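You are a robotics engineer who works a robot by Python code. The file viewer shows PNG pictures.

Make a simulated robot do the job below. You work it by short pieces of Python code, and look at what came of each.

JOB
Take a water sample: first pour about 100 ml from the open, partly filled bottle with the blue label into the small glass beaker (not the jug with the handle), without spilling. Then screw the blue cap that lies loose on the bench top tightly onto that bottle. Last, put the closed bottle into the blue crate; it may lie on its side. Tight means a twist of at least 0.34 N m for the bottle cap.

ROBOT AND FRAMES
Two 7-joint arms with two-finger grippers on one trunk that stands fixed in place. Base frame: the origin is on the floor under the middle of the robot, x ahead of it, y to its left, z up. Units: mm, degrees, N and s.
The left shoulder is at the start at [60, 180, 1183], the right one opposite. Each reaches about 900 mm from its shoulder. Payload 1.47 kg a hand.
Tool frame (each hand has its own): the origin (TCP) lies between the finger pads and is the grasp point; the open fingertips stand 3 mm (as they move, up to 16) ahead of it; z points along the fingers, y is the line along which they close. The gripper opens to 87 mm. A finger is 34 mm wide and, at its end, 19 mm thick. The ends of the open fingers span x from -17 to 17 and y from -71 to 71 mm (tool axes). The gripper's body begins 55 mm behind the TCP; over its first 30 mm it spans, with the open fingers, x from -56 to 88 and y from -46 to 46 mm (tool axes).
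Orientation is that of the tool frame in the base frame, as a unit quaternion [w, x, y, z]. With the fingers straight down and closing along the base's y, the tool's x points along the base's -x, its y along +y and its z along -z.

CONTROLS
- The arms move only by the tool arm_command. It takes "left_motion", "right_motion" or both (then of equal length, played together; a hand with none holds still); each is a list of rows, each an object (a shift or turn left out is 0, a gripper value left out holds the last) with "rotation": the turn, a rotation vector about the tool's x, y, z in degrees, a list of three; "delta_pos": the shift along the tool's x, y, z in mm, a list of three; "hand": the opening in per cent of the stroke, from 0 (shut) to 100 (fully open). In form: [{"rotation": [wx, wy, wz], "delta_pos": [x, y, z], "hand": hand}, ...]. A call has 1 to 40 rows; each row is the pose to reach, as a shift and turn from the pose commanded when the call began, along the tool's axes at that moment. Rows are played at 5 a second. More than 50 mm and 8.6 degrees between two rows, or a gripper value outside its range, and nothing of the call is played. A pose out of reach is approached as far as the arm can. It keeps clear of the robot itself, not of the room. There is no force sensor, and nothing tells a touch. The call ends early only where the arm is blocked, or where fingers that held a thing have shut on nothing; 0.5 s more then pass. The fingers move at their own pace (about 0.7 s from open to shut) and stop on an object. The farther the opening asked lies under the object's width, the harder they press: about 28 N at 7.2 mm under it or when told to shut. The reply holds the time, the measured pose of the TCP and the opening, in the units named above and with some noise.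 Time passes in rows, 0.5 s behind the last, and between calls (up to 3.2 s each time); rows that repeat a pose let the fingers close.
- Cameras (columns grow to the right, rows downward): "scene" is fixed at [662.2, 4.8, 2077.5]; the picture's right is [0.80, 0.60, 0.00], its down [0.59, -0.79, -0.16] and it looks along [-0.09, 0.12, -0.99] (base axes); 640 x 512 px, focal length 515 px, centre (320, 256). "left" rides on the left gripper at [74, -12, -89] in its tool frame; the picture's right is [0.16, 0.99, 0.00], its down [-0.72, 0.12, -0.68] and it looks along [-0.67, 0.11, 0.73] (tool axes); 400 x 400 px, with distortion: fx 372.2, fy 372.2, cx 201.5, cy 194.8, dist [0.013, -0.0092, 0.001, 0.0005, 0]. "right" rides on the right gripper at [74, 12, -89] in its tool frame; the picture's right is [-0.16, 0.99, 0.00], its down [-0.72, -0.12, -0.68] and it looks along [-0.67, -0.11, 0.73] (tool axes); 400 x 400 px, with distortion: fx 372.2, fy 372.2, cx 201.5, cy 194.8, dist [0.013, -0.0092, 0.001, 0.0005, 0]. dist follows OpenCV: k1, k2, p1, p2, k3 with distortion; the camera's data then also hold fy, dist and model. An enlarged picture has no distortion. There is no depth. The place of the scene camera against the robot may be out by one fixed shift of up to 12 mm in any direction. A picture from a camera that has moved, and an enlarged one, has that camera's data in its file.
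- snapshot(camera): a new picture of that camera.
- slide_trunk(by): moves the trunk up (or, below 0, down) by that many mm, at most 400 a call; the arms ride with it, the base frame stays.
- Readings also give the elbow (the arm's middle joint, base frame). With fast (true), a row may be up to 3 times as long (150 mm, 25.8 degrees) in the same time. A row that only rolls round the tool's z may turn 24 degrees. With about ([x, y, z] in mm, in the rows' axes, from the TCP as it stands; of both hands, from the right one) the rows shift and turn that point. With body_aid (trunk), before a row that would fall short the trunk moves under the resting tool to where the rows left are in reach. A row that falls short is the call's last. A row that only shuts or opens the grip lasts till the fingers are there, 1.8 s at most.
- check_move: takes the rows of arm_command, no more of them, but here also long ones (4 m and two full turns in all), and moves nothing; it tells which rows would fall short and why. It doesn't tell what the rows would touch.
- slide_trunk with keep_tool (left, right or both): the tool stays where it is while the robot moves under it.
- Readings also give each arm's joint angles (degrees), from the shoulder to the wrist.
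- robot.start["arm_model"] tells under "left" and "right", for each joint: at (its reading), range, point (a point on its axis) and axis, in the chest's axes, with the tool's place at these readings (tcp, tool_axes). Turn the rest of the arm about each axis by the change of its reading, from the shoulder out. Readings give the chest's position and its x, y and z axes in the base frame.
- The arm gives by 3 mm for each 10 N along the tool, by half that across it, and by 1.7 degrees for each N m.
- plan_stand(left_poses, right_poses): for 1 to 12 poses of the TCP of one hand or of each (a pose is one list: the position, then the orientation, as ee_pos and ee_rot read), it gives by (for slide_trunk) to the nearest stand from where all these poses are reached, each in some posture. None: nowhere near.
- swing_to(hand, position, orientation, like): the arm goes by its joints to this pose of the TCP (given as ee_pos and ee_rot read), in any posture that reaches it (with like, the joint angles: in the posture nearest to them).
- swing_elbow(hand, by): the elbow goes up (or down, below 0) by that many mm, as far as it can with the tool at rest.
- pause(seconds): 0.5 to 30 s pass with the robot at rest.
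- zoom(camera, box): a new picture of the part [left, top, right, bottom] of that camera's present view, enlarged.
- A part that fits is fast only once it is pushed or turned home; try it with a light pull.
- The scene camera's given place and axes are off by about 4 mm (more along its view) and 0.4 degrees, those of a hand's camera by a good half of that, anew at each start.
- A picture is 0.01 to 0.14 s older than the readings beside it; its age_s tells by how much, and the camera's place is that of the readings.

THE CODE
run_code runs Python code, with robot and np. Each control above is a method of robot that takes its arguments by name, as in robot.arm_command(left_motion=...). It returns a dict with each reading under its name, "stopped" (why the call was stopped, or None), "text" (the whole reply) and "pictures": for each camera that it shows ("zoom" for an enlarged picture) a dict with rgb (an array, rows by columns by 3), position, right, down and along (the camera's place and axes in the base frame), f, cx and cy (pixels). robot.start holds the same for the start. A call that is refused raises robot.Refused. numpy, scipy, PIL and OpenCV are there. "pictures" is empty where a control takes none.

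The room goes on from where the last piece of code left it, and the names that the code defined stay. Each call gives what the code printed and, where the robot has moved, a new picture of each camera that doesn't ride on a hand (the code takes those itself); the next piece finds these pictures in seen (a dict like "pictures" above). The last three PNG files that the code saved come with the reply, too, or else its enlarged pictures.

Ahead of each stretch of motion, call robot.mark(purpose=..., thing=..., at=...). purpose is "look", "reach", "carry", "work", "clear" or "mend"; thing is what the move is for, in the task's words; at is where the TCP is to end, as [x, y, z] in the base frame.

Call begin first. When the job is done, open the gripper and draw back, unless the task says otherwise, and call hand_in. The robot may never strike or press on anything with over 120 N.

Request:
begin()

```text
The code runs in /workdir/runs/start0.
t: 0.0
left_ee_pos: [431.5, 173.2, 1364.1]
left_ee_rot: [0.0, 0.0, 1.0, 0.001]
left_opening: 86.8
left_joint angles: [-17.0, 3.1, 3.0, 95.4, -19.0, 88.7, 21.6]
left_elbow: [113.1, 286.4, 1530.4]
right_ee_pos: [431.0, -174.6, 1408.7]
right_ee_rot: [-0.001, 0.0, 1.0, 0.0]
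right_opening: 87.1
right_joint angles: [-7.2, 4.1, 15.8, 87.2, -19.6, 96.6, 22.0]
right_elbow: [117.8, -287.7, 1527.8]
trunk travel left (down, up): [-182.0, 48.0]
chest position: [30.0, 0.5, 1182.7]
chest axes: [[1.0, 0.0, 0.0], [0.0, 1.0, 0.0], [0.0, 0.0, 1.0]]
at 0 s; pictures: scene
```

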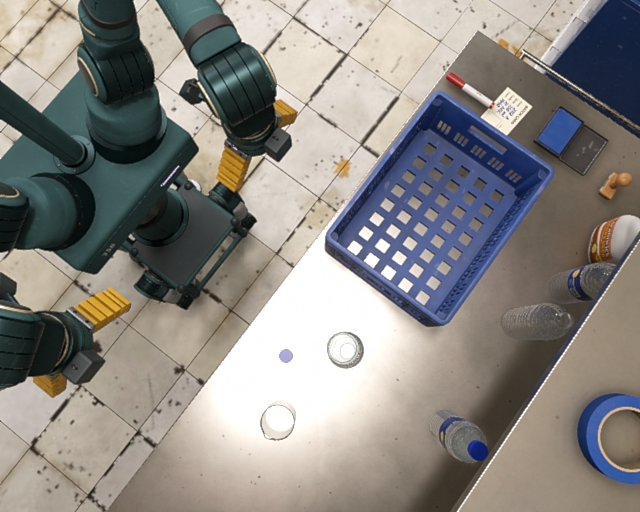

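```python
import json
from PIL import Image
print(robot.start.keys())
print(robot.start['text'])
print(json.dumps(robot.start['arm_model'],default=lambda x:np.array(x).tolist()))
p=robot.start['pictures']['scene']
print({k:v for k,v in p.items() if k!='rgb'})
def save(p,n,s=1):
    im=Image.fromarray(np.array(p['rgb']).astype(np.uint8))
    if s!=1: im=im.resize((int(im.width*s),int(im.height*s)),Image.LANCZOS)
    im.save(n)
save(p,'s0.png',2)
z1=robot.zoom(camera='scene',box=[240,310,390,460])['pictures']['zoom'];save(z1,'z1.png')
print({k:v for k,v in z1.items() if k!='rgb'},z1['rgb'].shape)
z2=robot.zoom(camera='scene',box=[400,200,640,480])['pictures']['zoom'];save(z2,'z2.png')
```

```text
dict_keys(['stopped', 'text', 't', 'left_ee_pos', 'left_ee_rot', 'left_opening', 'left_joint angles', 'left_elbow', 'right_ee_pos', 'right_ee_rot', 'right_opening', 'right_joint angles', 'right_elbow', 'trunk travel left (down, up)', 'chest position', 'chest axes', 'pictures', 'arm_model'])
t: 0.0
left_ee_pos: [431.5, 173.2, 1364.1]
left_ee_rot: [0.0, 0.0, 1.0, 0.001]
left_opening: 86.8
left_joint angles: [-17.0, 3.1, 3.0, 95.4, -19.0, 88.7, 21.6]
left_elbow: [113.1, 286.4, 1530.4]
right_ee_pos: [431.0, -174.6, 1408.7]
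right_ee_rot: [-0.001, 0.0, 1.0, 0.0]
right_opening: 87.1
right_joint angles: [-7.2, 4.1, 15.8, 87.2, -19.6, 96.6, 22.0]
right_elbow: [117.8, -287.7, 1527.8]
trunk travel left (down, up): [-182.0, 48.0]
chest position: [30.0, 0.5, 1182.7]
chest axes: [[1.0, 0.0, 0.0], [0.0, 1.0, 0.0], [0.0, 0.0, 1.0]]
{"left": {"at": [-17.01, 3.08, 3.0, 95.39, -18.96, 88.74, 21.64], "range": [[-129.0, 129.0], [-84.0, 118.0], [-147.0, 147.0], [2.0, 147.0], [-164.0, 164.0], [-115.0, 115.0], [-172.0, 172.0]], "point": [[30.0, 122.9, -155.6], [30.0, 179.7, 0.0], [35.6, 215.5, 103.0], [83.9, 286.2, 345.9], [189.0, 257.6, 379.0], [401.3, 173.4, 374.0], [401.3, 173.4, 304.0]], "axis": [[0.0, 0.3429, 0.9394], [0.2926, 0.8983, -0.3279], [-0.0513, -0.3277, -0.9434], [0.3422, 0.8817, -0.3248], [-0.9293, 0.3687, 0.0219], [0.3688, 0.9295, -0.0001], [0.0001, 0.0, 1.0]], "slides": [false, false, false, false, false, false, false], "tcp": [401.3, 173.4, 181.6], "tool_axes": [[-1.0, 0.0, 0.0001], [0.0, 1.0, 0.0], [-0.0001, 0.0, -1.0]]}, "right": {"at": [-7.16, 4.09, 15.76, 87.17, -19.64, 96.61, 22.0], "range": [[-129.0, 129.0], [-84.0, 118.0], [-147.0, 147.0], [2.0, 147.0], [-164.0, 164.0], [-115.0, 115.0], [-172.0, 172.0]], "point": [[30.0, -122.9, -155.6], [30.0, -179.7, 0.0], [37.7, -216.1, 102.7], [90.2, -286.6, 344.8], [190.2, -259.8, 392.3], [400.7, -174.8, 418.6], [400.7, -174.8, 348.6]], "axis": [[0.0, 0.3429, -0.9394], [-0.1246, 0.9321, 0.3402], [0.0708, -0.3337, 0.94], [-0.3887, 0.8587, 0.3341], [0.921, 0.3721, 0.1152], [-0.3746, 0.9272, 0.0002], [0.0, 0.0002, -1.0]], "slides": [false, false, false, false, false, false, false], "tcp": [400.7, -174.7, 226.2], "tool_axes": [[-1.0, 0.0, 0.0], [0.0, 1.0, 0.0002], [0.0, 0.0002, -1.0]]}}
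{'position': array([ 662.2,    4.8, 2077.5]), 'right': array([0.7982, 0.6023, 0.    ]), 'down': array([ 0.595 , -0.7885, -0.1555]), 'along': array([-0.0937,  0.1241, -0.9878]), 'f': 515.3, 'cx': 320.0, 'cy': 256.0, 'age_s': 0.025}
{'position': array([ 662.2,    4.8, 2077.5]), 'right': array([0.7982, 0.6023, 0.    ]), 'down': array([ 0.595 , -0.7885, -0.1555]), 'along': array([-0.0937,  0.1241, -0.9878]), 'f': 1759.0, 'cx': 337.1, 'cy': -184.3, 'age_s': 0.025} (512, 640, 3)
at 0 s; pictures: s0.png, z1.png, z2.png
```

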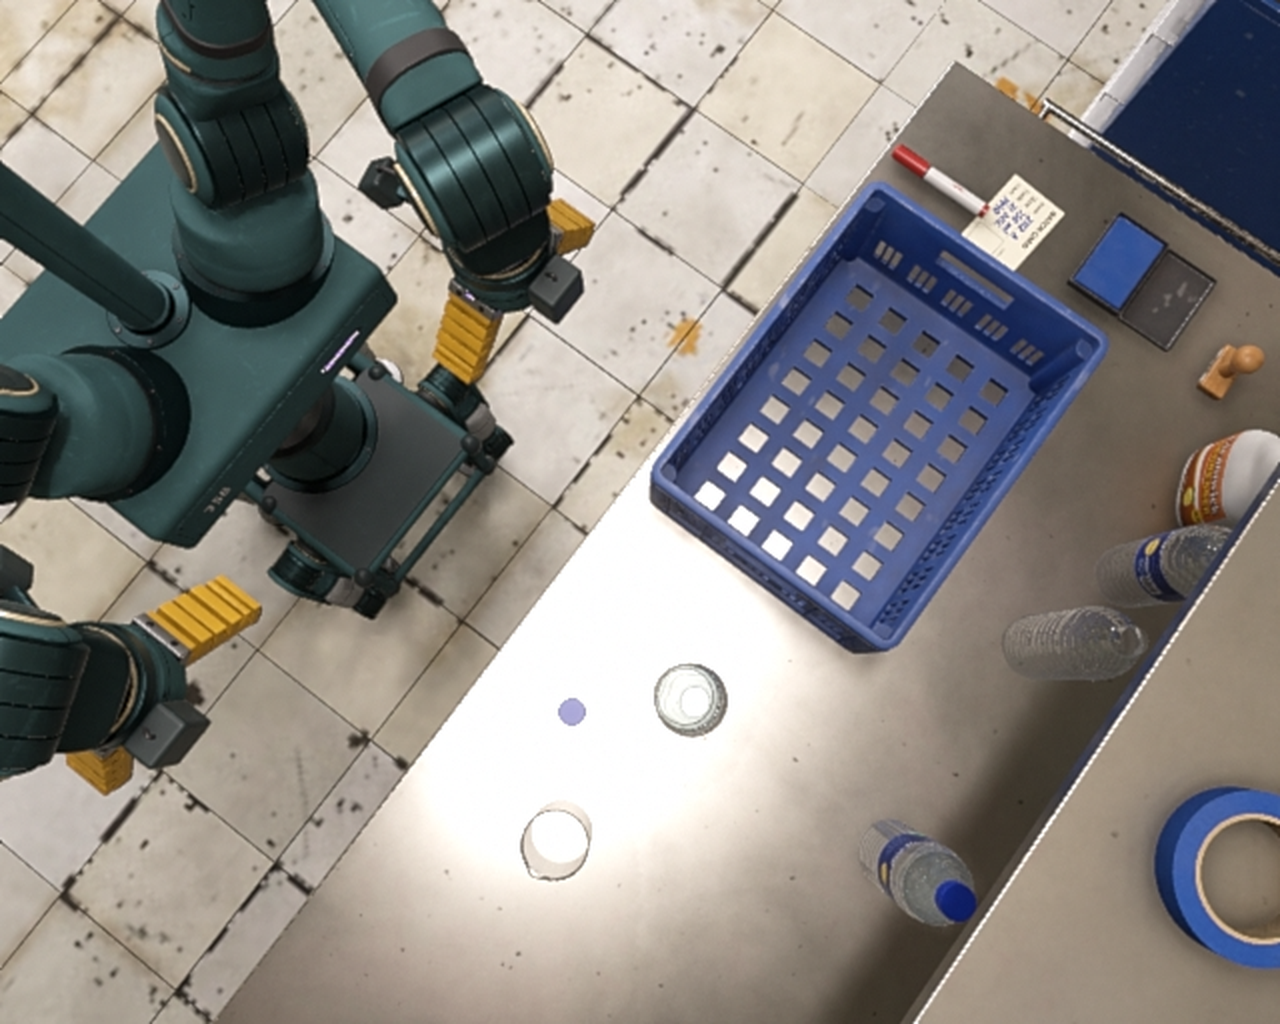

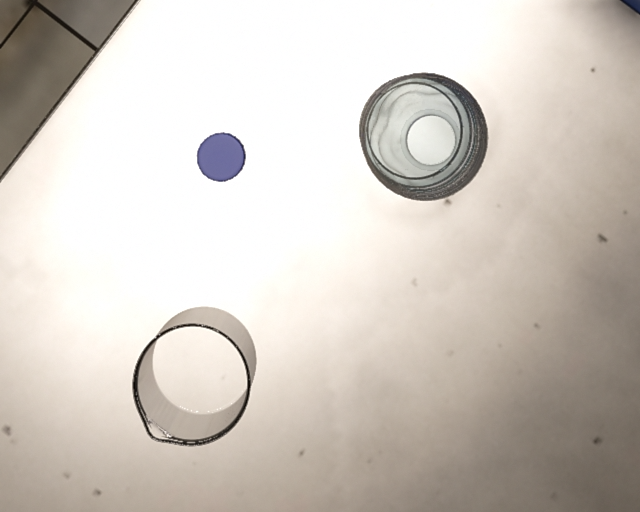

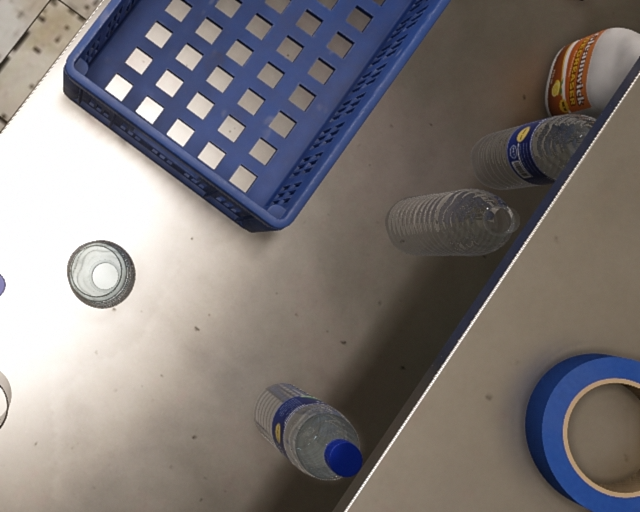

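```python
L0=robot.snapshot(camera='left')['pictures']['left'];save(L0,'l.png',2)
R0=robot.snapshot(camera='right')['pictures']['right'];save(R0,'r.png',2)
for p in (L0,R0): print({k:v for k,v in p.items() if k!='rgb'})
```

```text
{'position': array([ 356.6,  161.6, 1453.4]), 'right': array([-1.581e-01,  9.874e-01, -8.000e-04]), 'down': array([0.723 , 0.1162, 0.6811]), 'along': array([ 0.6726,  0.107 , -0.7323]), 'f': 372.2, 'cx': 201.5, 'cy': 194.8, 'fy': 372.2, 'dist': array([ 0.013 , -0.0092,  0.001 ,  0.0005,  0.    ]), 'model': 'radial', 'age_s': 0.047}
{'position': array([ 357.6, -162.5, 1498. ]), 'right': array([ 0.1561,  0.9877, -0.0012]), 'down': array([ 0.724 , -0.1136,  0.6804]), 'along': array([ 0.6718, -0.107 , -0.7328]), 'f': 372.2, 'cx': 201.5, 'cy': 194.8, 'fy': 372.2, 'dist': array([ 0.013 , -0.0092,  0.001 ,  0.0005,  0.    ]), 'model': 'radial', 'age_s': 0.023}
at 0 s; pictures: l.png, r.png
```

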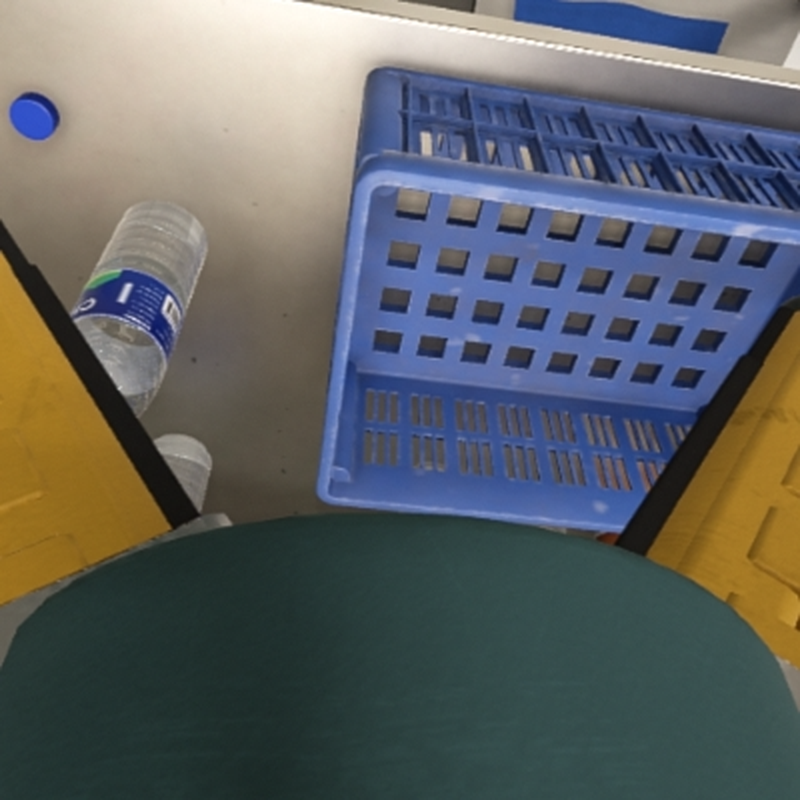

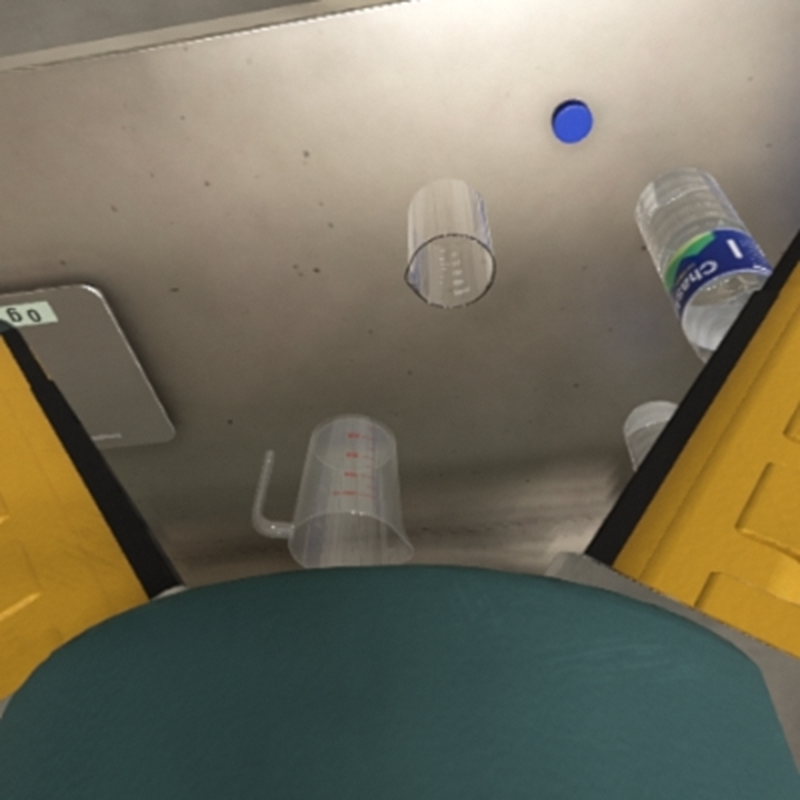

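```python
import cv2
from scipy.spatial.transform import Rotation as Rot
def ray(p,u,v):
    f=p['f'];fy=p.get('fy',f)
    if 'dist' in p and p['dist'] is not None:
        K=np.array([[f,0,p['cx']],[0,fy,p['cy']],[0,0,1.]])
        x,y=cv2.undistortPoints(np.array([[[u,v]]],float),K,np.array(p['dist'],float))[0,0]
    else: x,y=(u-p['cx'])/f,(v-p['cy'])/fy
    d=np.array(p['along'])+x*np.array(p['right'])+y*np.array(p['down'])
    return np.array(p['position'],float),d/np.linalg.norm(d)
def proj(p,P):
    P=np.atleast_2d(P)-np.array(p['position'])
    z=P@np.array(p['along']);x=P@np.array(p['right'])/z;y=P@np.array(p['down'])/z
    if 'dist' in p and p['dist'] is not None:
        k1,k2,p1,p2,k3=p['dist'];r2=x*x+y*y;k=1+k1*r2+k2*r2*r2+k3*r2**3
        x,y=x*k+2*p1*x*y+p2*(r2+2*x*x),y*k+p1*(r2+2*y*y)+2*p2*x*y
    return np.c_[x*p['f']+p['cx'],y*p.get('fy',p['f'])+p['cy']]
def tri(*rays):
    A=np.zeros((3,3));b=np.zeros(3)
    for o,d in rays:
        M=np.eye(3)-np.outer(d,d);A+=M;b+=M@o
    P=np.linalg.solve(A,b)
    return P,[round(float(np.linalg.norm(np.cross(P-o,d))),1) for o,d in rays]
def onz(p,u,v,z):
    o,d=ray(p,u,v);return o+d*(z-o[2])/d[2]
def zoom(cam,box,n=None):
    p=robot.zoom(camera=cam,box=box)['pictures']['zoom']
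    if n: save(p,n,2 if p['rgb'].shape[0]<=400 else 1)
    return p
np.set_printoptions(precision=1,suppress=True)
print(tri(ray(z1,221,157),ray(L0,16.5,59.5),ray(R0,286.5,61.5)))
zr1=zoom('right',[185,80,265,160],'a.png');print(zr1['rgb'].shape)
zr2=zoom('right',[295,75,400,185],'b.png')
zl1=zoom('left',[10,90,130,220],'c.png')
```

```text
(array([625.3, -71. , 916.8]), [3.0, 1.0, 3.1])
(400, 400, 3)
at 0 s; pictures: a.png, b.png, c.png
```

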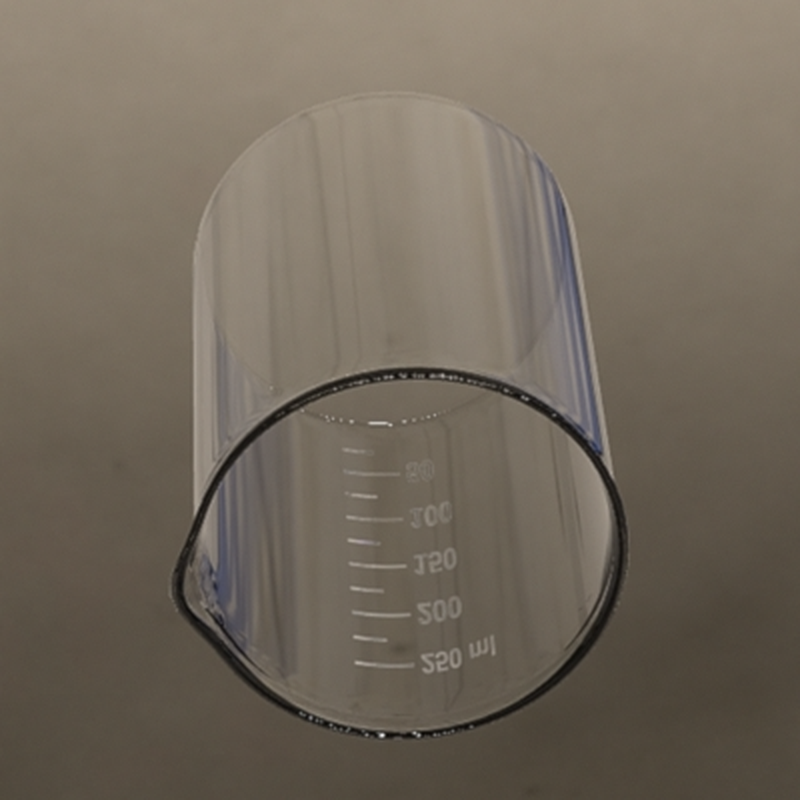

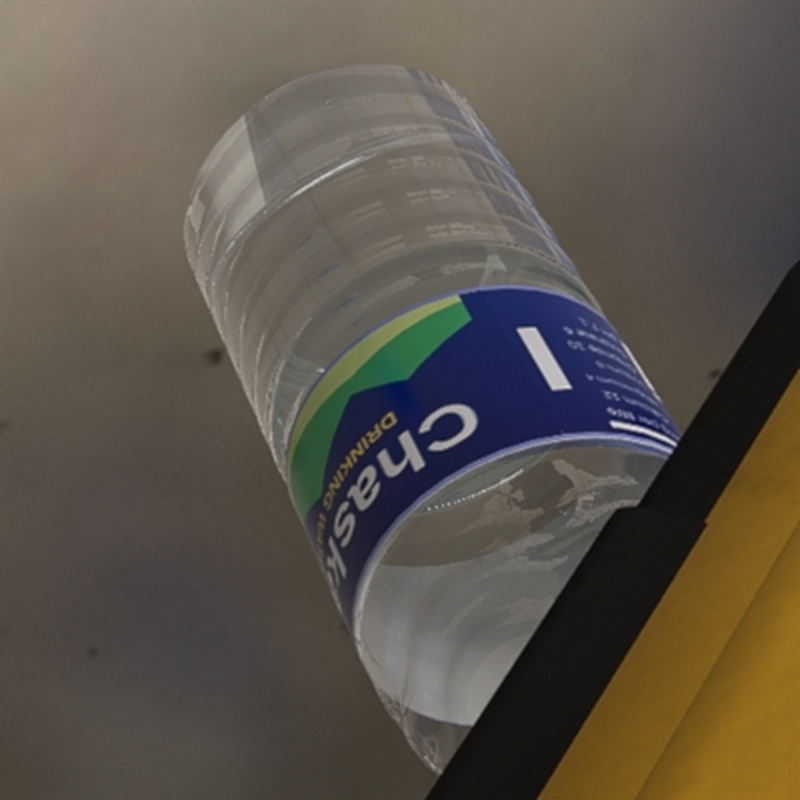

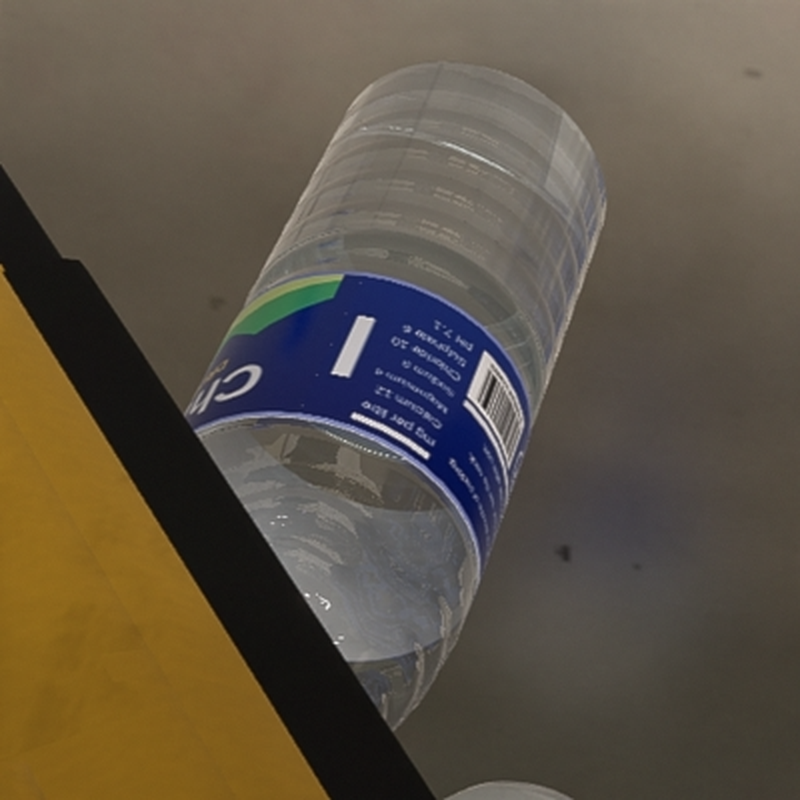

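```python
print(tri(ray(z1,447,202),ray(zl1,108,151),ray(zr2,106.5,177.5)))
print(tri(ray(zl1,108,151),ray(zr2,106.5,177.5)))
print(tri(ray(z1,602,238),ray(zl1,282,276)))
cs=zoom('scene',[265,335,365,375+10],'a.png')
cl=zoom('left',[0,25,66,91],'b.png')
cr=zoom('right',[253,28,319,94],'c.png')
save(cs,'a.png',2)
```

```text
(array([741.8, -20.7, 950.3]), [20.6, 21.4, 13.3])
(array([703.6, -25.1, 991.8]), [2.7, 2.7])
(array([856.5,  34.1, 901.3]), [0.1, 0.1])
at 0 s; pictures: b.png, c.png, a.png
```

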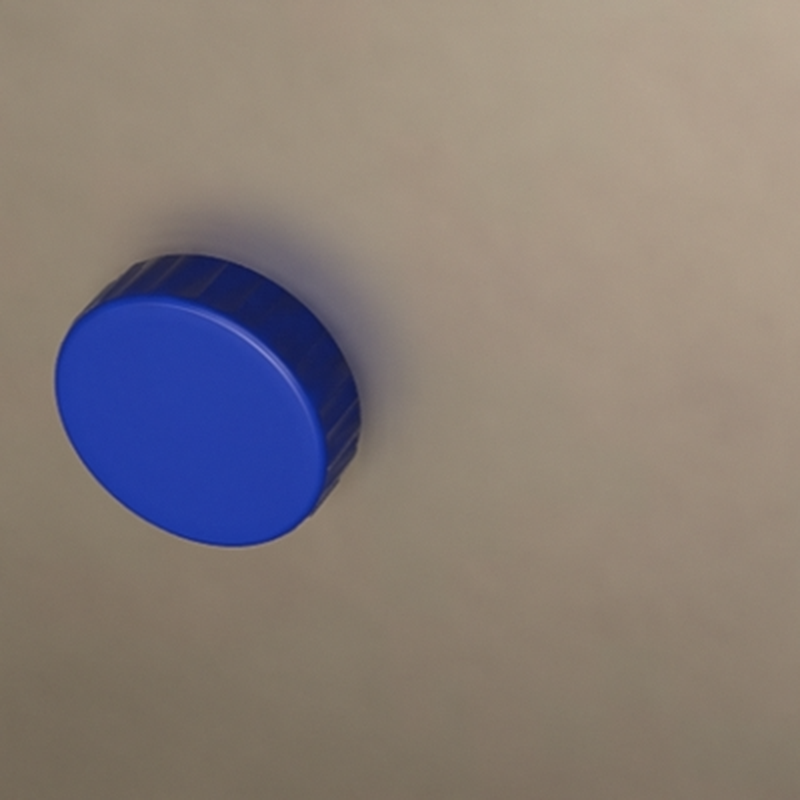

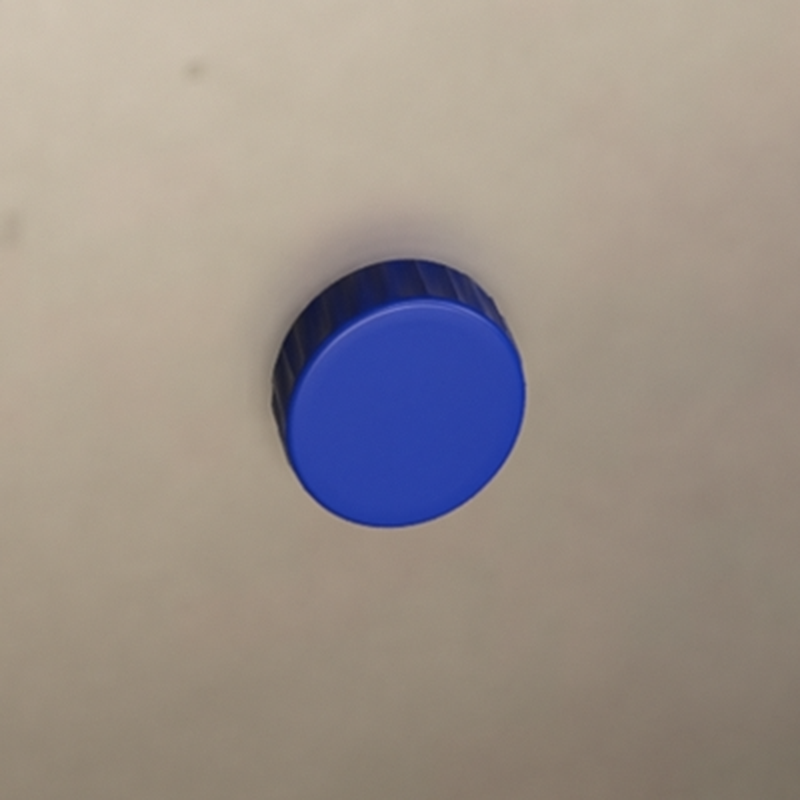

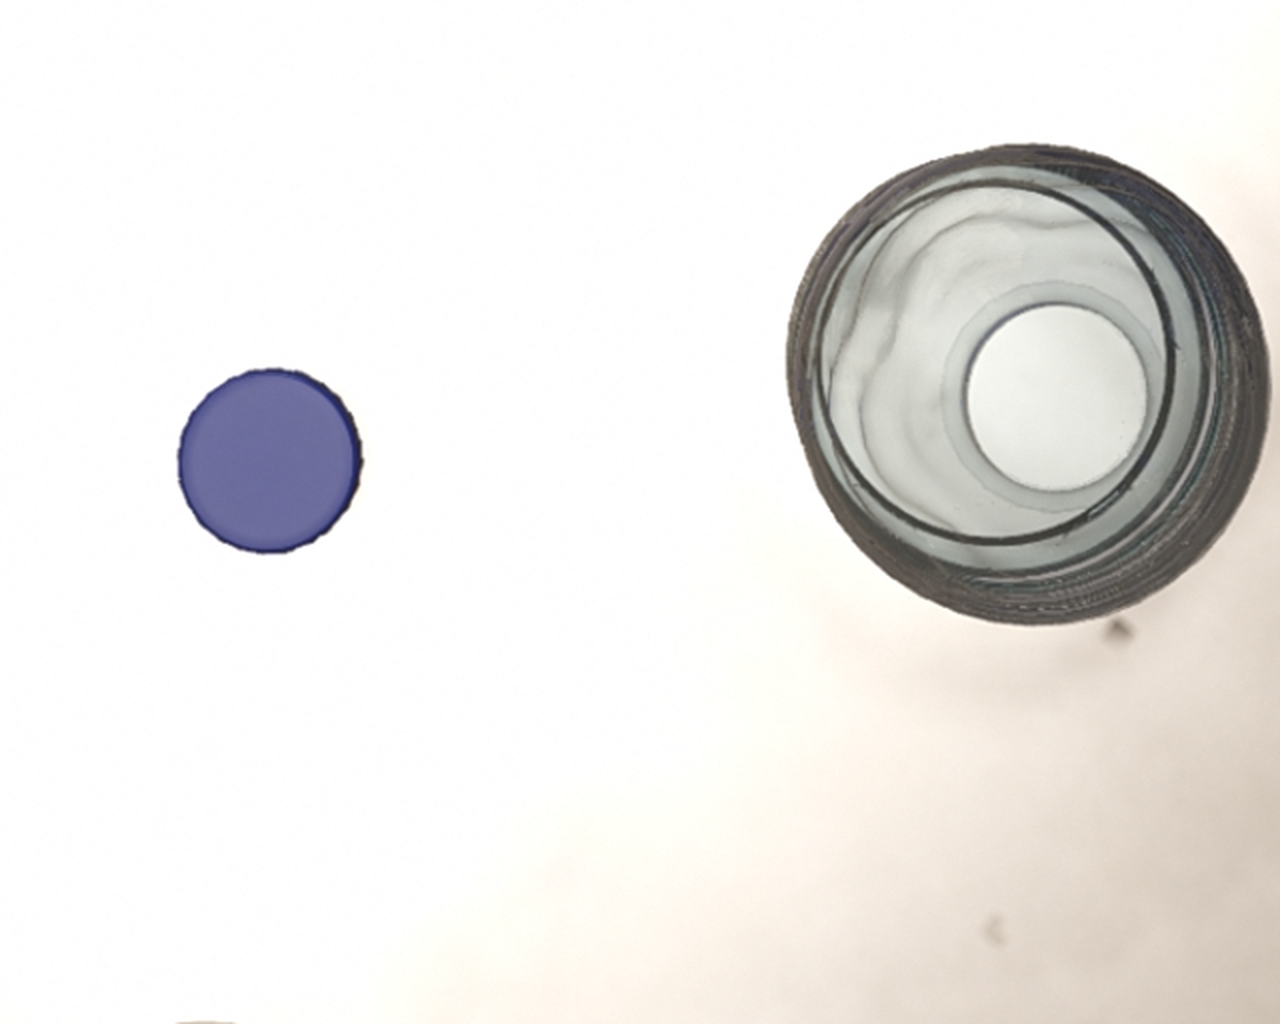

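```python
from scipy.optimize import least_squares
def h(*a): return [(x-0.5)/2 for x in a]
print('cap',tri(ray(cl,*h(191,420)),ray(cr,*h(405,412))),tri(ray(cl,*h(191,420)),ray(cr,*h(405,412)),ray(cs,*h(268,462))))
print('spot',tri(ray(zl1,*h(216,302)),ray(cs,*h(1120,632))), onz(zr2,*h(213,355),901),onz(zl1,*h(216,302),901),onz(cs,*h(1120,632),901),onz(cs,*h(993,930),901))
def circ(p,pts,z,s=2):
    P=np.array([onz(p,(u-(s-1)/2)/s,(v-(s-1)/2)/s,z) for u,v in pts])[:,:2]
    r=least_squares(lambda x:np.linalg.norm(P-x[:2],axis=1)-x[2],[*P.mean(0),20])
    return r.x,round(float(np.abs(r.fun).max()),2)
capL=[(55,385),(150,294),(327,455),(232,547),(270,345),(110,497)]
capR=[(286,428),(422,297),(525,400),(388,527),(320,345),(490,480)]
capLb=[(187,254),(270,280),(330,335),(361,410)]
capRb=[(405,259),(330,282),(285,335),(272,390),(470,280)]
for z in (912,914,916,918):
    print(z,circ(cl,capL,z),circ(cr,capR,z),circ(cs,[(178,460),(268,554),(268,370),(359,462)],z))
for z in (898,900,902,904):
    print(z,circ(cl,capLb,z),circ(cr,capRb,z))
print('beaker rim')
for z in (985,990,995,1000,1005):
    print(z,circ(zr1,[(410,367),(628,550),(400,739),(560,420),(250,430),(560,680),(270,695)],z),circ(z1,[(193,323),(250,385),(190,446),(134,380),(153,340),(233,340),(232,428)],z,1))
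print('beaker bottom')
for z in (900,902,904):
    print(z,circ(zr1,[(385,91),(250,140),(195,250),(520,140),(570,215),(378,424)],z),circ(z1,[(205,307),(256,360),(242,323),(170,319),(200,413)],z,1))
print('bottle mouth')
for z in (1090,1100,1110,1120):
    print(z,circ(cs,[(1057,304),(1147,398),(1057,491),(966,398)],z),circ(cs,[(1056,281),(943,395),(1056,511)],z))
print('label top')
for z in (1020,1030,1040,1050):
    print(z,circ(zr2,[(355,630),(375,545),(440,475),(520,441),(600,434),(670,450)],z),circ(zl1,[(200,428),(280,413),(360,428),(430,470),(472,530),(481,580)],z))
print('label bot')
for z in (980,990,1000,1010):
    print(z,circ(zr2,[(288,470),(310,390),(380,320),(460,289),(530,287),(590,306)],z),circ(zl1,[(255,287),(340,272),(420,290),(490,340),(527,400)],z))
print('bottom')
for z in (902,910):
    print(z,circ(zr2,[(184,230),(210,150),(280,90),(370,64),(440,78),(480,115)],z),circ(zl1,[(350,108),(390,72),(450,61),(520,82),(580,130),(606,195)],z))
```

```text
cap (array([621.6, -69.4, 923.9]), [0.4, 0.4]) (array([625.2, -71.4, 918.2]), [1.3, 2.9, 2.8])
spot (array([748.4, -25. , 951.2]), [20.1, 20.1]) [761.7  -1.4 901. ] [775.8 -62.4 901. ] [762.8  -8.3 901. ] [775.3 -62.2 901. ]
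912 (array([627.5, -74.6,  15.9]), 0.28) (array([627.7, -67.4,  15.7]), 0.02) (array([626.8, -73.9,  15.7]), 0.01)
914 (array([626.5, -73.7,  15.9]), 0.28) (array([626.8, -67.8,  15.6]), 0.02) (array([626.8, -73.8,  15.7]), 0.01)
916 (array([625.5, -72.9,  15.8]), 0.28) (array([625.9, -68.1,  15.6]), 0.02) (array([626.9, -73.7,  15.6]), 0.01)
918 (array([624.5, -72. ,  15.7]), 0.28) (array([624.9, -68.4,  15.5]), 0.02) (array([626.9, -73.5,  15.6]), 0.01)
898 (array([628.5, -75.5,  16.1]), 0.02) (array([628. , -67.5,  15.5]), 0.1)
900 (array([627.5, -74.6,  16. ]), 0.02) (array([627.1, -67.8,  15.4]), 0.09)
902 (array([626.5, -73.8,  16. ]), 0.02) (array([626.2, -68.1,  15.4]), 0.09)
904 (array([625.6, -72.9,  15.9]), 0.02) (array([625.3, -68.5,  15.3]), 0.09)
beaker rim
985 (array([ 704.1, -177.5,   35.8]), 0.74) (array([ 696.7, -185. ,   35.1]), 0.43)
990 (array([ 700.7, -177.3,   35.4]), 0.73) (array([ 696.5, -184.2,   34.9]), 0.42)
995 (array([ 697.3, -177.2,   35.1]), 0.73) (array([ 696.3, -183.3,   34.7]), 0.42)
1000 (array([ 693.9, -177.1,   34.7]), 0.72) (array([ 696.2, -182.4,   34.6]), 0.42)
1005 (array([ 690.6, -176.9,   34.4]), 0.71) (array([ 696. , -181.6,   34.4]), 0.42)
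beaker bottom
900 (array([ 697.6, -177.4,   33.7]), 0.58) (array([ 696.1, -183.1,   33.4]), 0.48)
902 (array([ 696.5, -177.4,   33.6]), 0.58) (array([ 696.1, -182.8,   33.4]), 0.48)
904 (array([ 695.3, -177.3,   33.5]), 0.58) (array([ 696. , -182.5,   33.3]), 0.47)
bottle mouth
1090 (array([719.1,  15.4,  13.4]), 0.11) (array([718.9,  15.5,  16.7]), 0.0)
1100 (array([718.5,  15.3,  13.3]), 0.11) (array([718.4,  15.4,  16.5]), 0.0)
1110 (array([718. ,  15.2,  13.2]), 0.11) (array([717.8,  15.3,  16.3]), 0.0)
1120 (array([717.4,  15.1,  13. ]), 0.11) (array([717.2,  15.2,  16.2]), 0.0)
label top
1020 (array([749.6,  38.7,  37.9]), 0.6) (array([754.6,   1.3,  39.6]), 0.49)
1030 (array([741.4,  34.5,  37.1]), 0.59) (array([745.5,   5. ,  38.7]), 0.48)
1040 (array([733.2,  30.3,  36.3]), 0.58) (array([736.3,   8.7,  37.8]), 0.47)
1050 (array([725. ,  26.1,  35.5]), 0.57) (array([727.1,  12.4,  36.8]), 0.46)
label bot
980 (array([736.7,  33. ,  37.4]), 0.39) (array([742.3,   4.4,  40.8]), 0.29)
990 (array([729.4,  29.2,  36.7]), 0.38) (array([734.1,   7.7,  39.9]), 0.29)
1000 (array([722.1,  25.5,  35.9]), 0.37) (array([726. ,  11. ,  39.1]), 0.28)
1010 (array([714.7,  21.7,  35.2]), 0.37) (array([717.8,  14.4,  38.2]), 0.27)
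bottom
902 (array([722.1,  25.6,  36.7]), 0.35) (array([722. ,  13.5,  36.2]), 0.35)
910 (array([717.2,  23. ,  36.2]), 0.34) (array([716.7,  15.6,  35.7]), 0.34)
at 0 s; pictures: none, as the robot has not moved
```

```python
S0=robot.start['pictures']['scene']
print('crate NR',tri(ray(S0,*h(654,470)),ray(L0,*h(362,178))))
print('crate FR',tri(ray(S0,*h(886,646)),ray(L0,*h(320,497))))
for z in (1020,1040):
    print([onz(S0,*h(*q),z) for q in [(652,470),(885,648),(1108,342),(875,183)]])
print('edge',onz(S0,*h(217,1020),903),onz(S0,*h(650,460),903),onz(S0,*h(955,62),903))
for z in (1200,1300,1400): print('shelf',onz(S0,*h(917,1020),z),onz(S0,*h(1278,480),z))
g1=zoom('scene',[165,30,325,200],'a.png');save(g1,'a.png',2)
g2=zoom('scene',[0,270,150,410],'b.png');save(g2,'b.png',2)
g3=zoom('scene',[310,80,570,335],'c.png');save(g3,'c.png',2)
```

```text
crate NR (array([ 551.6,  171.1, 1074.5]), [1.9, 1.9])
crate FR (array([ 835.4,  169.7, 1070.9]), [0.3, 0.3])
[array([ 544.4,  180.8, 1020. ]), array([ 844.6,  176.1, 1020. ]), array([ 849. ,  584.9, 1020. ]), array([ 546.9,  583.4, 1020. ])]
[array([ 546.6,  177.5, 1040. ]), array([ 841.1,  172.9, 1040. ]), array([ 845.5,  573.9, 1040. ]), array([ 549. ,  572.4, 1040. ])]
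edge [ 520.2 -559.8  903. ] [522.4 208.3 903. ] [521.5 838.  903. ]
shelf [1003.1  -79.8 1200. ] [1002.6  470.4 1200. ]
shelf [ 964.2  -70.1 1300. ] [ 963.8  417.3 1300. ]
shelf [ 925.4  -60.5 1400. ] [ 925.   364.3 1400. ]
at 0 s; pictures: a.png, b.png, c.png
```

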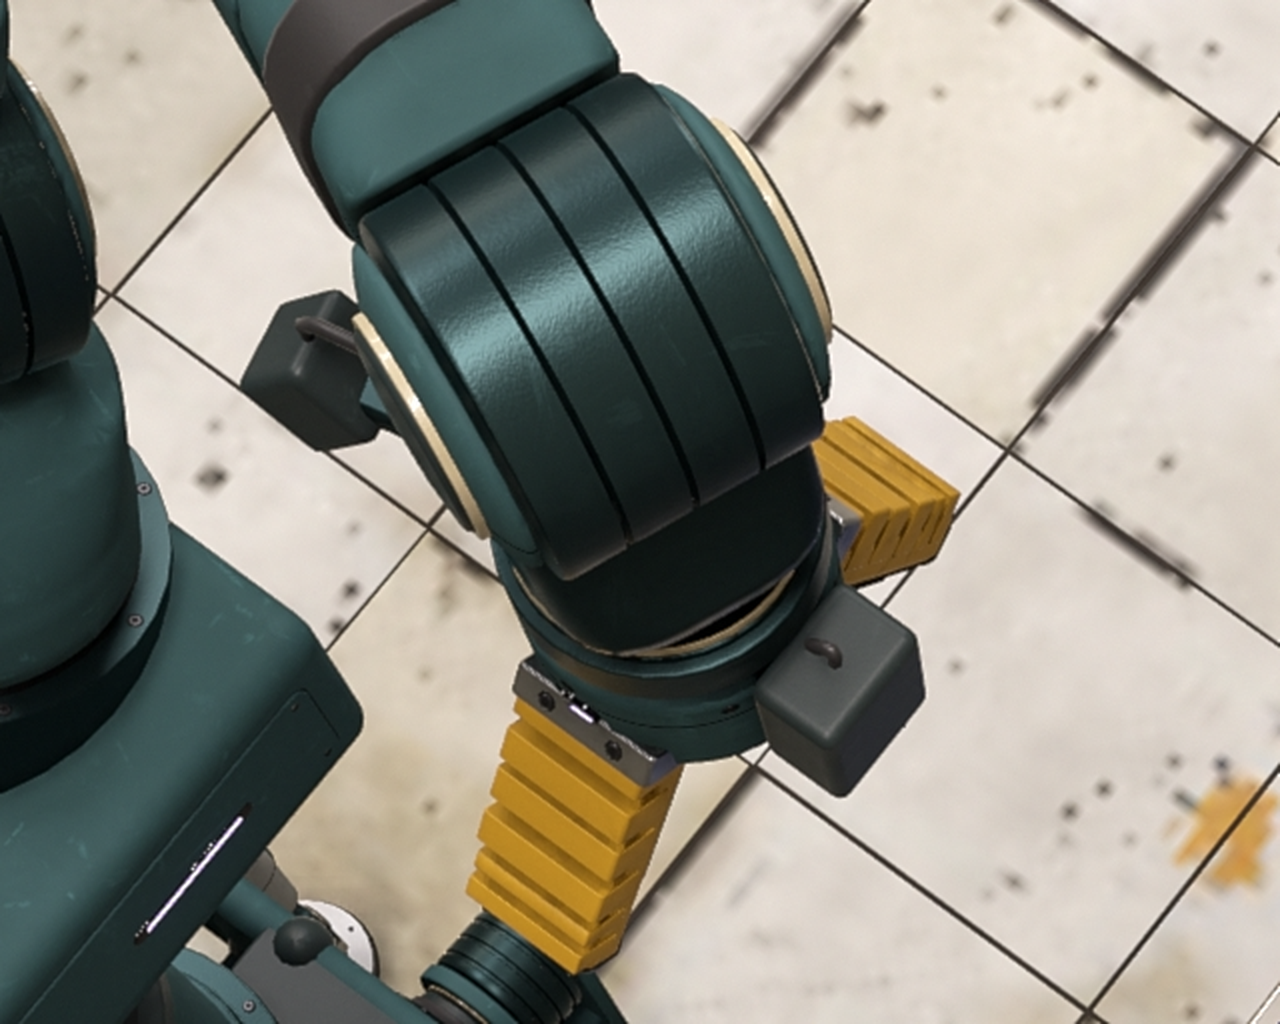

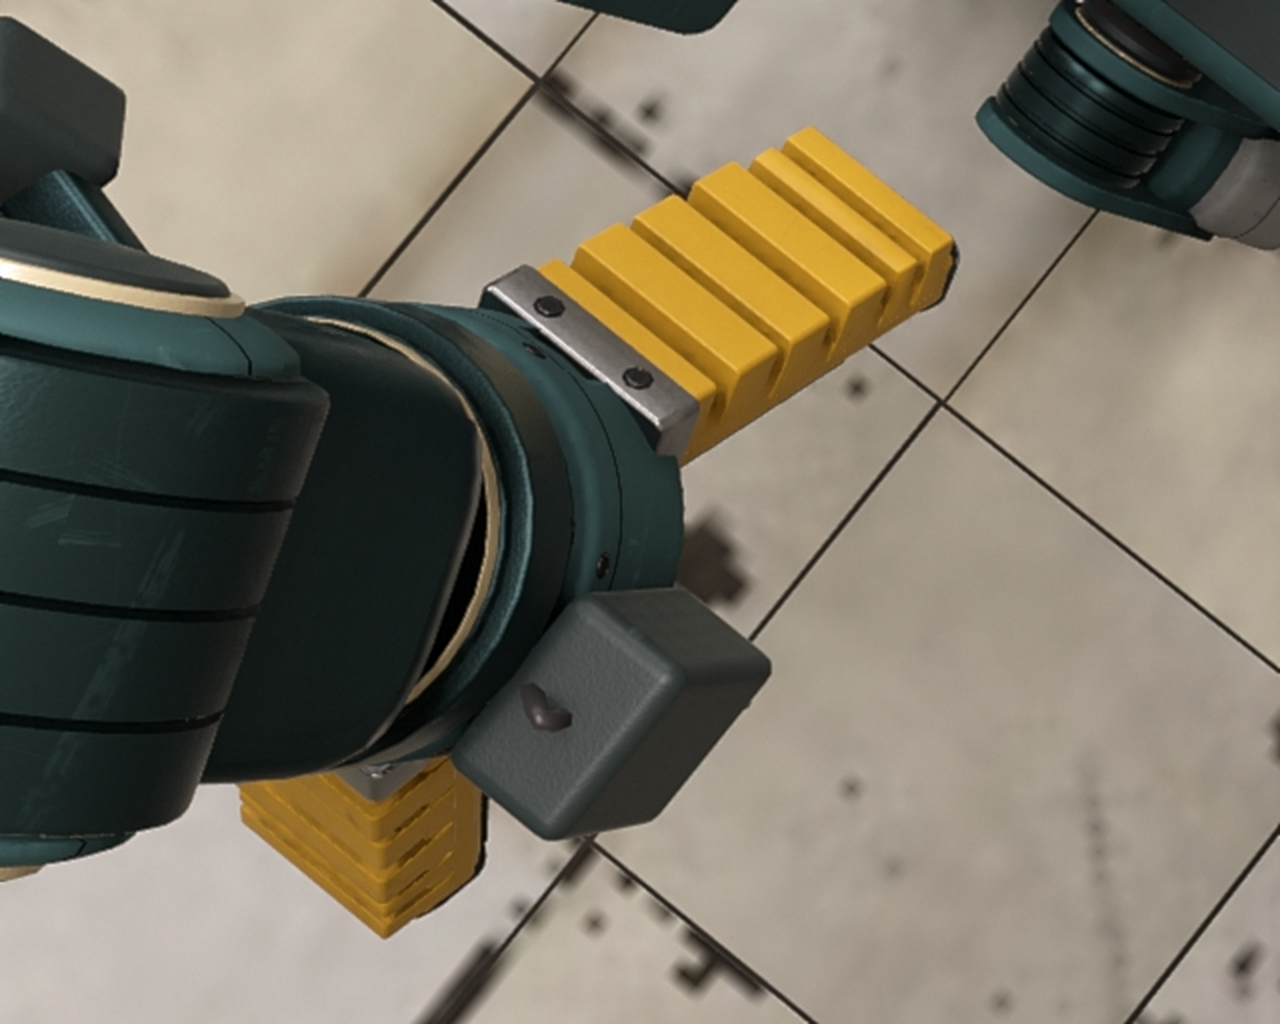

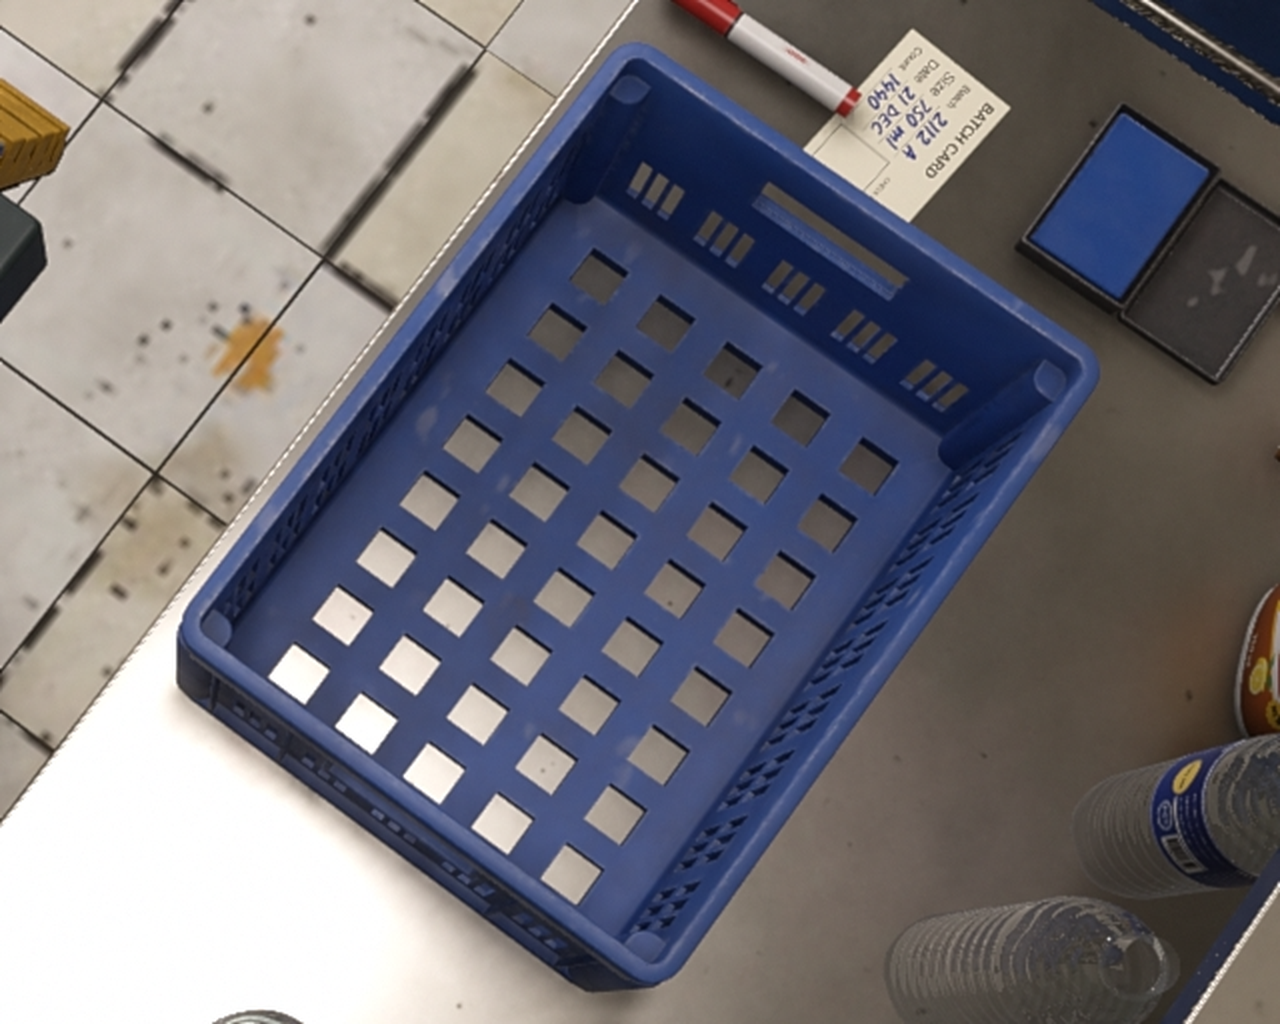

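```python
AM=robot.start['arm_model']
def fk(side,q,chest=np.array([30,0,1182.7])):
    m=AM[side];R=np.eye(3);t=np.zeros(3);pts=[]
    for i in range(7):
        a=np.array(m['axis'][i]);p=np.array(m['point'][i])
        pts.append(R@p+t+chest)
        Ri=Rot.from_rotvec(a/np.linalg.norm(a)*np.radians(q[i]-m['at'][i])).as_matrix()
        t=t+R@(p-Ri@p);R=R@Ri
    return R@np.array(m['tcp'])+t+chest,R@np.array(m['tool_axes']).T,np.array(pts)
def ik(side,P,R,q0,chest=np.array([30,0,1182.7]),w=0.02):
    rg=np.array(AM[side]['range']);q0=np.clip(q0,rg[:,0]+1e-3,rg[:,1]-1e-3)
    def f(q):
        p,r,_=fk(side,q,chest)
        return np.r_[p-P,np.degrees(Rot.from_matrix(r@R.T).as_rotvec())*5,w*(q-q0)]
    s=least_squares(f,q0,bounds=(rg[:,0],rg[:,1]))
    return s.x,np.linalg.norm(s.fun[:6])
def Q2R(q): return Rot.from_quat([q[1],q[2],q[3],q[0]]).as_matrix()
def R2Q(R):
    q=Rot.from_matrix(R).as_quat();return [float(q[3]),float(q[0]),float(q[1]),float(q[2])]
def rx(a): return Rot.from_euler('x',a,degrees=True).as_matrix()
def ry(a): return Rot.from_euler('y',a,degrees=True).as_matrix()
def rz(a): return Rot.from_euler('z',a,degrees=True).as_matrix()
DOWN=np.diag([-1.,1,-1]);FWD=ry(-90)@DOWN
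print(FWD)
def interp(P0,R0,P1,R1,s):
    rv=Rot.from_matrix(R1@R0.T).as_rotvec()
    return P0+(P1-P0)*s,Rot.from_rotvec(rv*s).as_matrix()@R0
def track(side,q,wps,chest=np.array([30,0,1182.7]),n=10,show=(4,9)):
    P0,R0,_=fk(side,q,chest)
    for name,P1,R1 in wps:
        P1=np.array(P1,float)
        for i in range(n):
            P,R=interp(P0,R0,P1,R1,(i+1)/n);q,e=ik(side,P,R,q,chest)
            if i in show or e>1: print(name,i,q,round(e,1),'elbow',fk(side,q,chest)[2][3])
        P0,R0=P1,R1
    return q
qL=np.array(robot.start['left_joint angles']);qR=np.array(robot.start['right_joint angles'])
for yaw in (0,-15):
    G=rz(yaw)@FWD
    print('yaw',yaw)
    q=track('left',qL,[('pre',np.array([717,18,1030])-100*G[:,2],G),('g',[717,18,1030],G),('pour',[696,-60,1030],rx(89)@FWD),('set',[620,-20,1030],G),('up',[620,100,1230],G),('crate',[640,360,1150],rz(90)@DOWN),('in',[640,360,945],rz(90)@DOWN)])
```

```text
[[-0.  0.  1.]
 [ 0.  1.  0.]
 [-1.  0. -0.]]
yaw 0
pre 4 [-20.8  11.8   1.  128.9 -92.2  29.3  94.8] 0.0 elbow [ 163.8  261.6 1523.9]
pre 9 [ -16.7   62.2   -1.6  117.7 -164.    89.4  161.3] 0.0 elbow [ 385.3  135.7 1344.4]
g 4 [ -18.4   63.8   -5.7  108.5 -164.    81.   162.7] 0.0 elbow [ 386.7  125.1 1338.3]
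g 9 [ -18.9   66.4   -8.7   98.3 -164.    72.9  163.4] 0.0 elbow [ 391.4  116.9 1324.5]
pour 4 [ -32.9   70.6  -20.6   97.2 -154.1   69.6  127.2] 0.0 elbow [ 365.2   39.1 1327.5]
pour 9 [ -45.9   76.7  -31.8   95.4 -144.    63.4   90. ] 0.0 elbow [ 326.   -33.1 1316.3]
set 4 [ -37.1   69.4  -19.2  105.1 -150.4   75.3  127.8] 0.0 elbow [ 349.    21.  1341.4]
set 9 [ -26.3   64.8   -6.6  113.9 -156.6   86.3  164.9] 0.0 elbow [ 371.5   81.3 1347.6]
up 4 [ -25.4   46.4   -9.5  123.8 -160.9   78.1  163.1] 0.0 elbow [ 323.7  145.2 1434. ]
up 9 [  -9.8   27.7    5.1  127.2 -164.    66.1  150.9] 1.8 elbow [ 258.6  248.8 1482.1]
crate 4 [ -2.7  22.4   6.  110.3 -93.1  40.8 126.6] 0.0 elbow [ 233.   278.7 1489.5]
crate 9 [ 20.7  39.6  17.4  66.  -32.   75.3  90.8] 0.0 elbow [ 306.7  344.5 1396.8]
in 4 [ 23.3  45.4  15.4  72.2 -34.5  63.3  93.1] 0.0 elbow [ 325.3  355.6 1363.2]
in 9 [ 25.   54.2  12.9  72.5 -37.5  53.8  94.7] 0.0 elbow [ 350.5  361.  1311.8]
yaw -15
pre 4 [-16.3   9.3  -0.4 129.5 -92.2  17.8  87. ] 0.0 elbow [ 151.8  275.8 1523.6]
pre 7 [  49.4   76.1   73.8  132.3 -164.    69.3   86.3] 4.0 elbow [ 319.2  437.7 1170.6]
pre 8 [  59.   118.    93.8  127.1 -164.    61.5   35.9] 47.9 elbow [258.5 363.4 936.2]
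pre 9 [  62.4  118.    89.2  119.7 -164.    42.3   31.8] 76.1 elbow [242.  372.1 930.2]
g 0 [  60.9  118.    89.9  117.8 -164.    41.7   31.7] 75.6 elbow [249.2 367.7 932.2]
g 1 [  59.3  118.    90.5  115.8 -164.    41.    31.6] 75.0 elbow [256.2 363.1 934.2]
g 2 [  57.8  118.    91.2  113.7 -164.    40.3   31.5] 74.3 elbow [263.1 358.4 936.4]
g 3 [  56.3  118.    91.8  111.7 -164.    39.6   31.3] 73.6 elbow [269.9 353.6 938.5]
g 4 [  54.8  118.    92.5  109.5 -164.    38.8   31.2] 72.9 elbow [276.5 348.5 940.8]
g 5 [  53.2  118.    93.2  107.4 -164.    38.    31. ] 72.1 elbow [283.  343.3 943.1]
g 6 [  51.7  118.    93.9  105.2 -164.    37.2   30.8] 71.2 elbow [289.3 338.  945.5]
g 7 [  50.2  118.    94.6  103.  -164.    36.3   30.5] 70.3 elbow [295.6 332.4 948. ]
g 8 [  48.6  118.    95.3  100.7 -164.    35.4   30.3] 69.4 elbow [301.7 326.6 950.6]
g 9 [  47.   118.    96.1   98.4 -164.    34.4   30. ] 68.4 elbow [307.7 320.6 953.2]
pour 0 [  45.9  118.    96.5   98.8 -164.    37.4   21.7] 73.7 elbow [311.7 316.3 955. ]
pour 1 [  44.8  118.    96.9   99.1 -164.    40.1   13.4] 80.0 elbow [315.8 311.9 956.9]
pour 2 [  43.7  118.    97.4   99.3 -164.    42.7    5. ] 87.2 elbow [319.7 307.4 958.8]
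pour 3 [  42.6  118.    97.8   99.4 -164.    45.    -3.3] 95.3 elbow [323.5 302.9 960.7]
pour 4 [  41.6  118.    98.2   99.4 -164.    47.   -11.7] 104.0 elbow [327.1 298.5 962.6]
pour 5 [  40.6  118.    98.6   99.4 -164.    48.6  -20.1] 113.3 elbow [330.3 294.2 964.3]
pour 6 [  39.6  118.    98.9   99.3 -164.    50.   -28.6] 123.1 elbow [333.3 290.2 966. ]
pour 9 [ -21.7   69.9   -0.5   95.4 -157.8   76.2   65.9] 0.0 elbow [ 389.7   87.6 1312. ]
set 4 [ -27.1   64.6  -10.4  107.8 -164.    74.3  122.4] 0.0 elbow [ 369.9   79.9 1349.7]
set 7 [ -44.7   70.1  -32.7  113.6 -164.    74.4  172. ] 2.1 elbow [ 325.4   -7.6 1351.1]
set 8 [ -38.7   67.   -24.3  114.8 -164.    78.4  172. ] 17.1 elbow [ 341.4   24.1 1357.4]
set 9 [ -32.6   64.5  -15.6  116.  -164.    81.7  172. ] 33.5 elbow [ 355.1   56.1 1360.2]
up 0 [ -33.3   61.   -16.6  118.2 -164.    80.3  172. ] 37.0 elbow [ 346.6   64.6 1378.9]
up 1 [ -34.1   57.6  -17.7  120.2 -164.    78.8  172. ] 40.6 elbow [ 336.8   73.3 1397. ]
up 2 [ -35.    54.2  -19.   122.  -164.    76.9  172. ] 44.2 elbow [ 325.8   82.  1414.4]
up 3 [ -36.1   50.8  -20.5  123.5 -164.    74.9  172. ] 47.9 elbow [ 313.6   90.6 1431. ]
up 4 [ -37.5   47.5  -22.3  124.7 -164.    72.6  172. ] 51.6 elbow [ 300.3   99.1 1446.7]
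up 5 [ -39.    44.2  -24.3  125.7 -164.    70.1  172. ] 55.5 elbow [ 286.   107.5 1461.3]
up 6 [ -40.9   41.1  -26.7  126.5 -164.    67.3  172. ] 59.3 elbow [ 270.9  115.6 1474.7]
up 7 [  48.7  118.   109.8  126.8 -164.    63.9   29.7] 24.7 elbow [302.8 334.  956.5]
up 8 [  47.   118.   113.   127.1 -164.    66.    28.6] 15.5 elbow [309.1 329.1 960.1]
up 9 [  47.9  111.8  111.3  127.2 -164.    66.6   34.8] 6.3 elbow [315.9 354.6 988.3]
crate 4 [  44.6   95.2  115.   113.  -147.2  109.7   80.4] 0.0 elbow [ 342.8  391.3 1087.1]
crate 9 [  44.1   74.7  102.8   66.  -100.7  115.   107.8] 0.0 elbow [ 336.   418.7 1206.6]
in 4 [  49.3   82.8   98.8   72.2 -105.   107.9  109.1] 0.0 elbow [ 323.2  431.2 1145.7]
in 9 [  52.3   90.3   93.6   72.5 -110.4   99.9  107.9] 0.0 elbow [ 312.2  429.  1092.3]
at 0 s; pictures: none, as the robot has not moved
```

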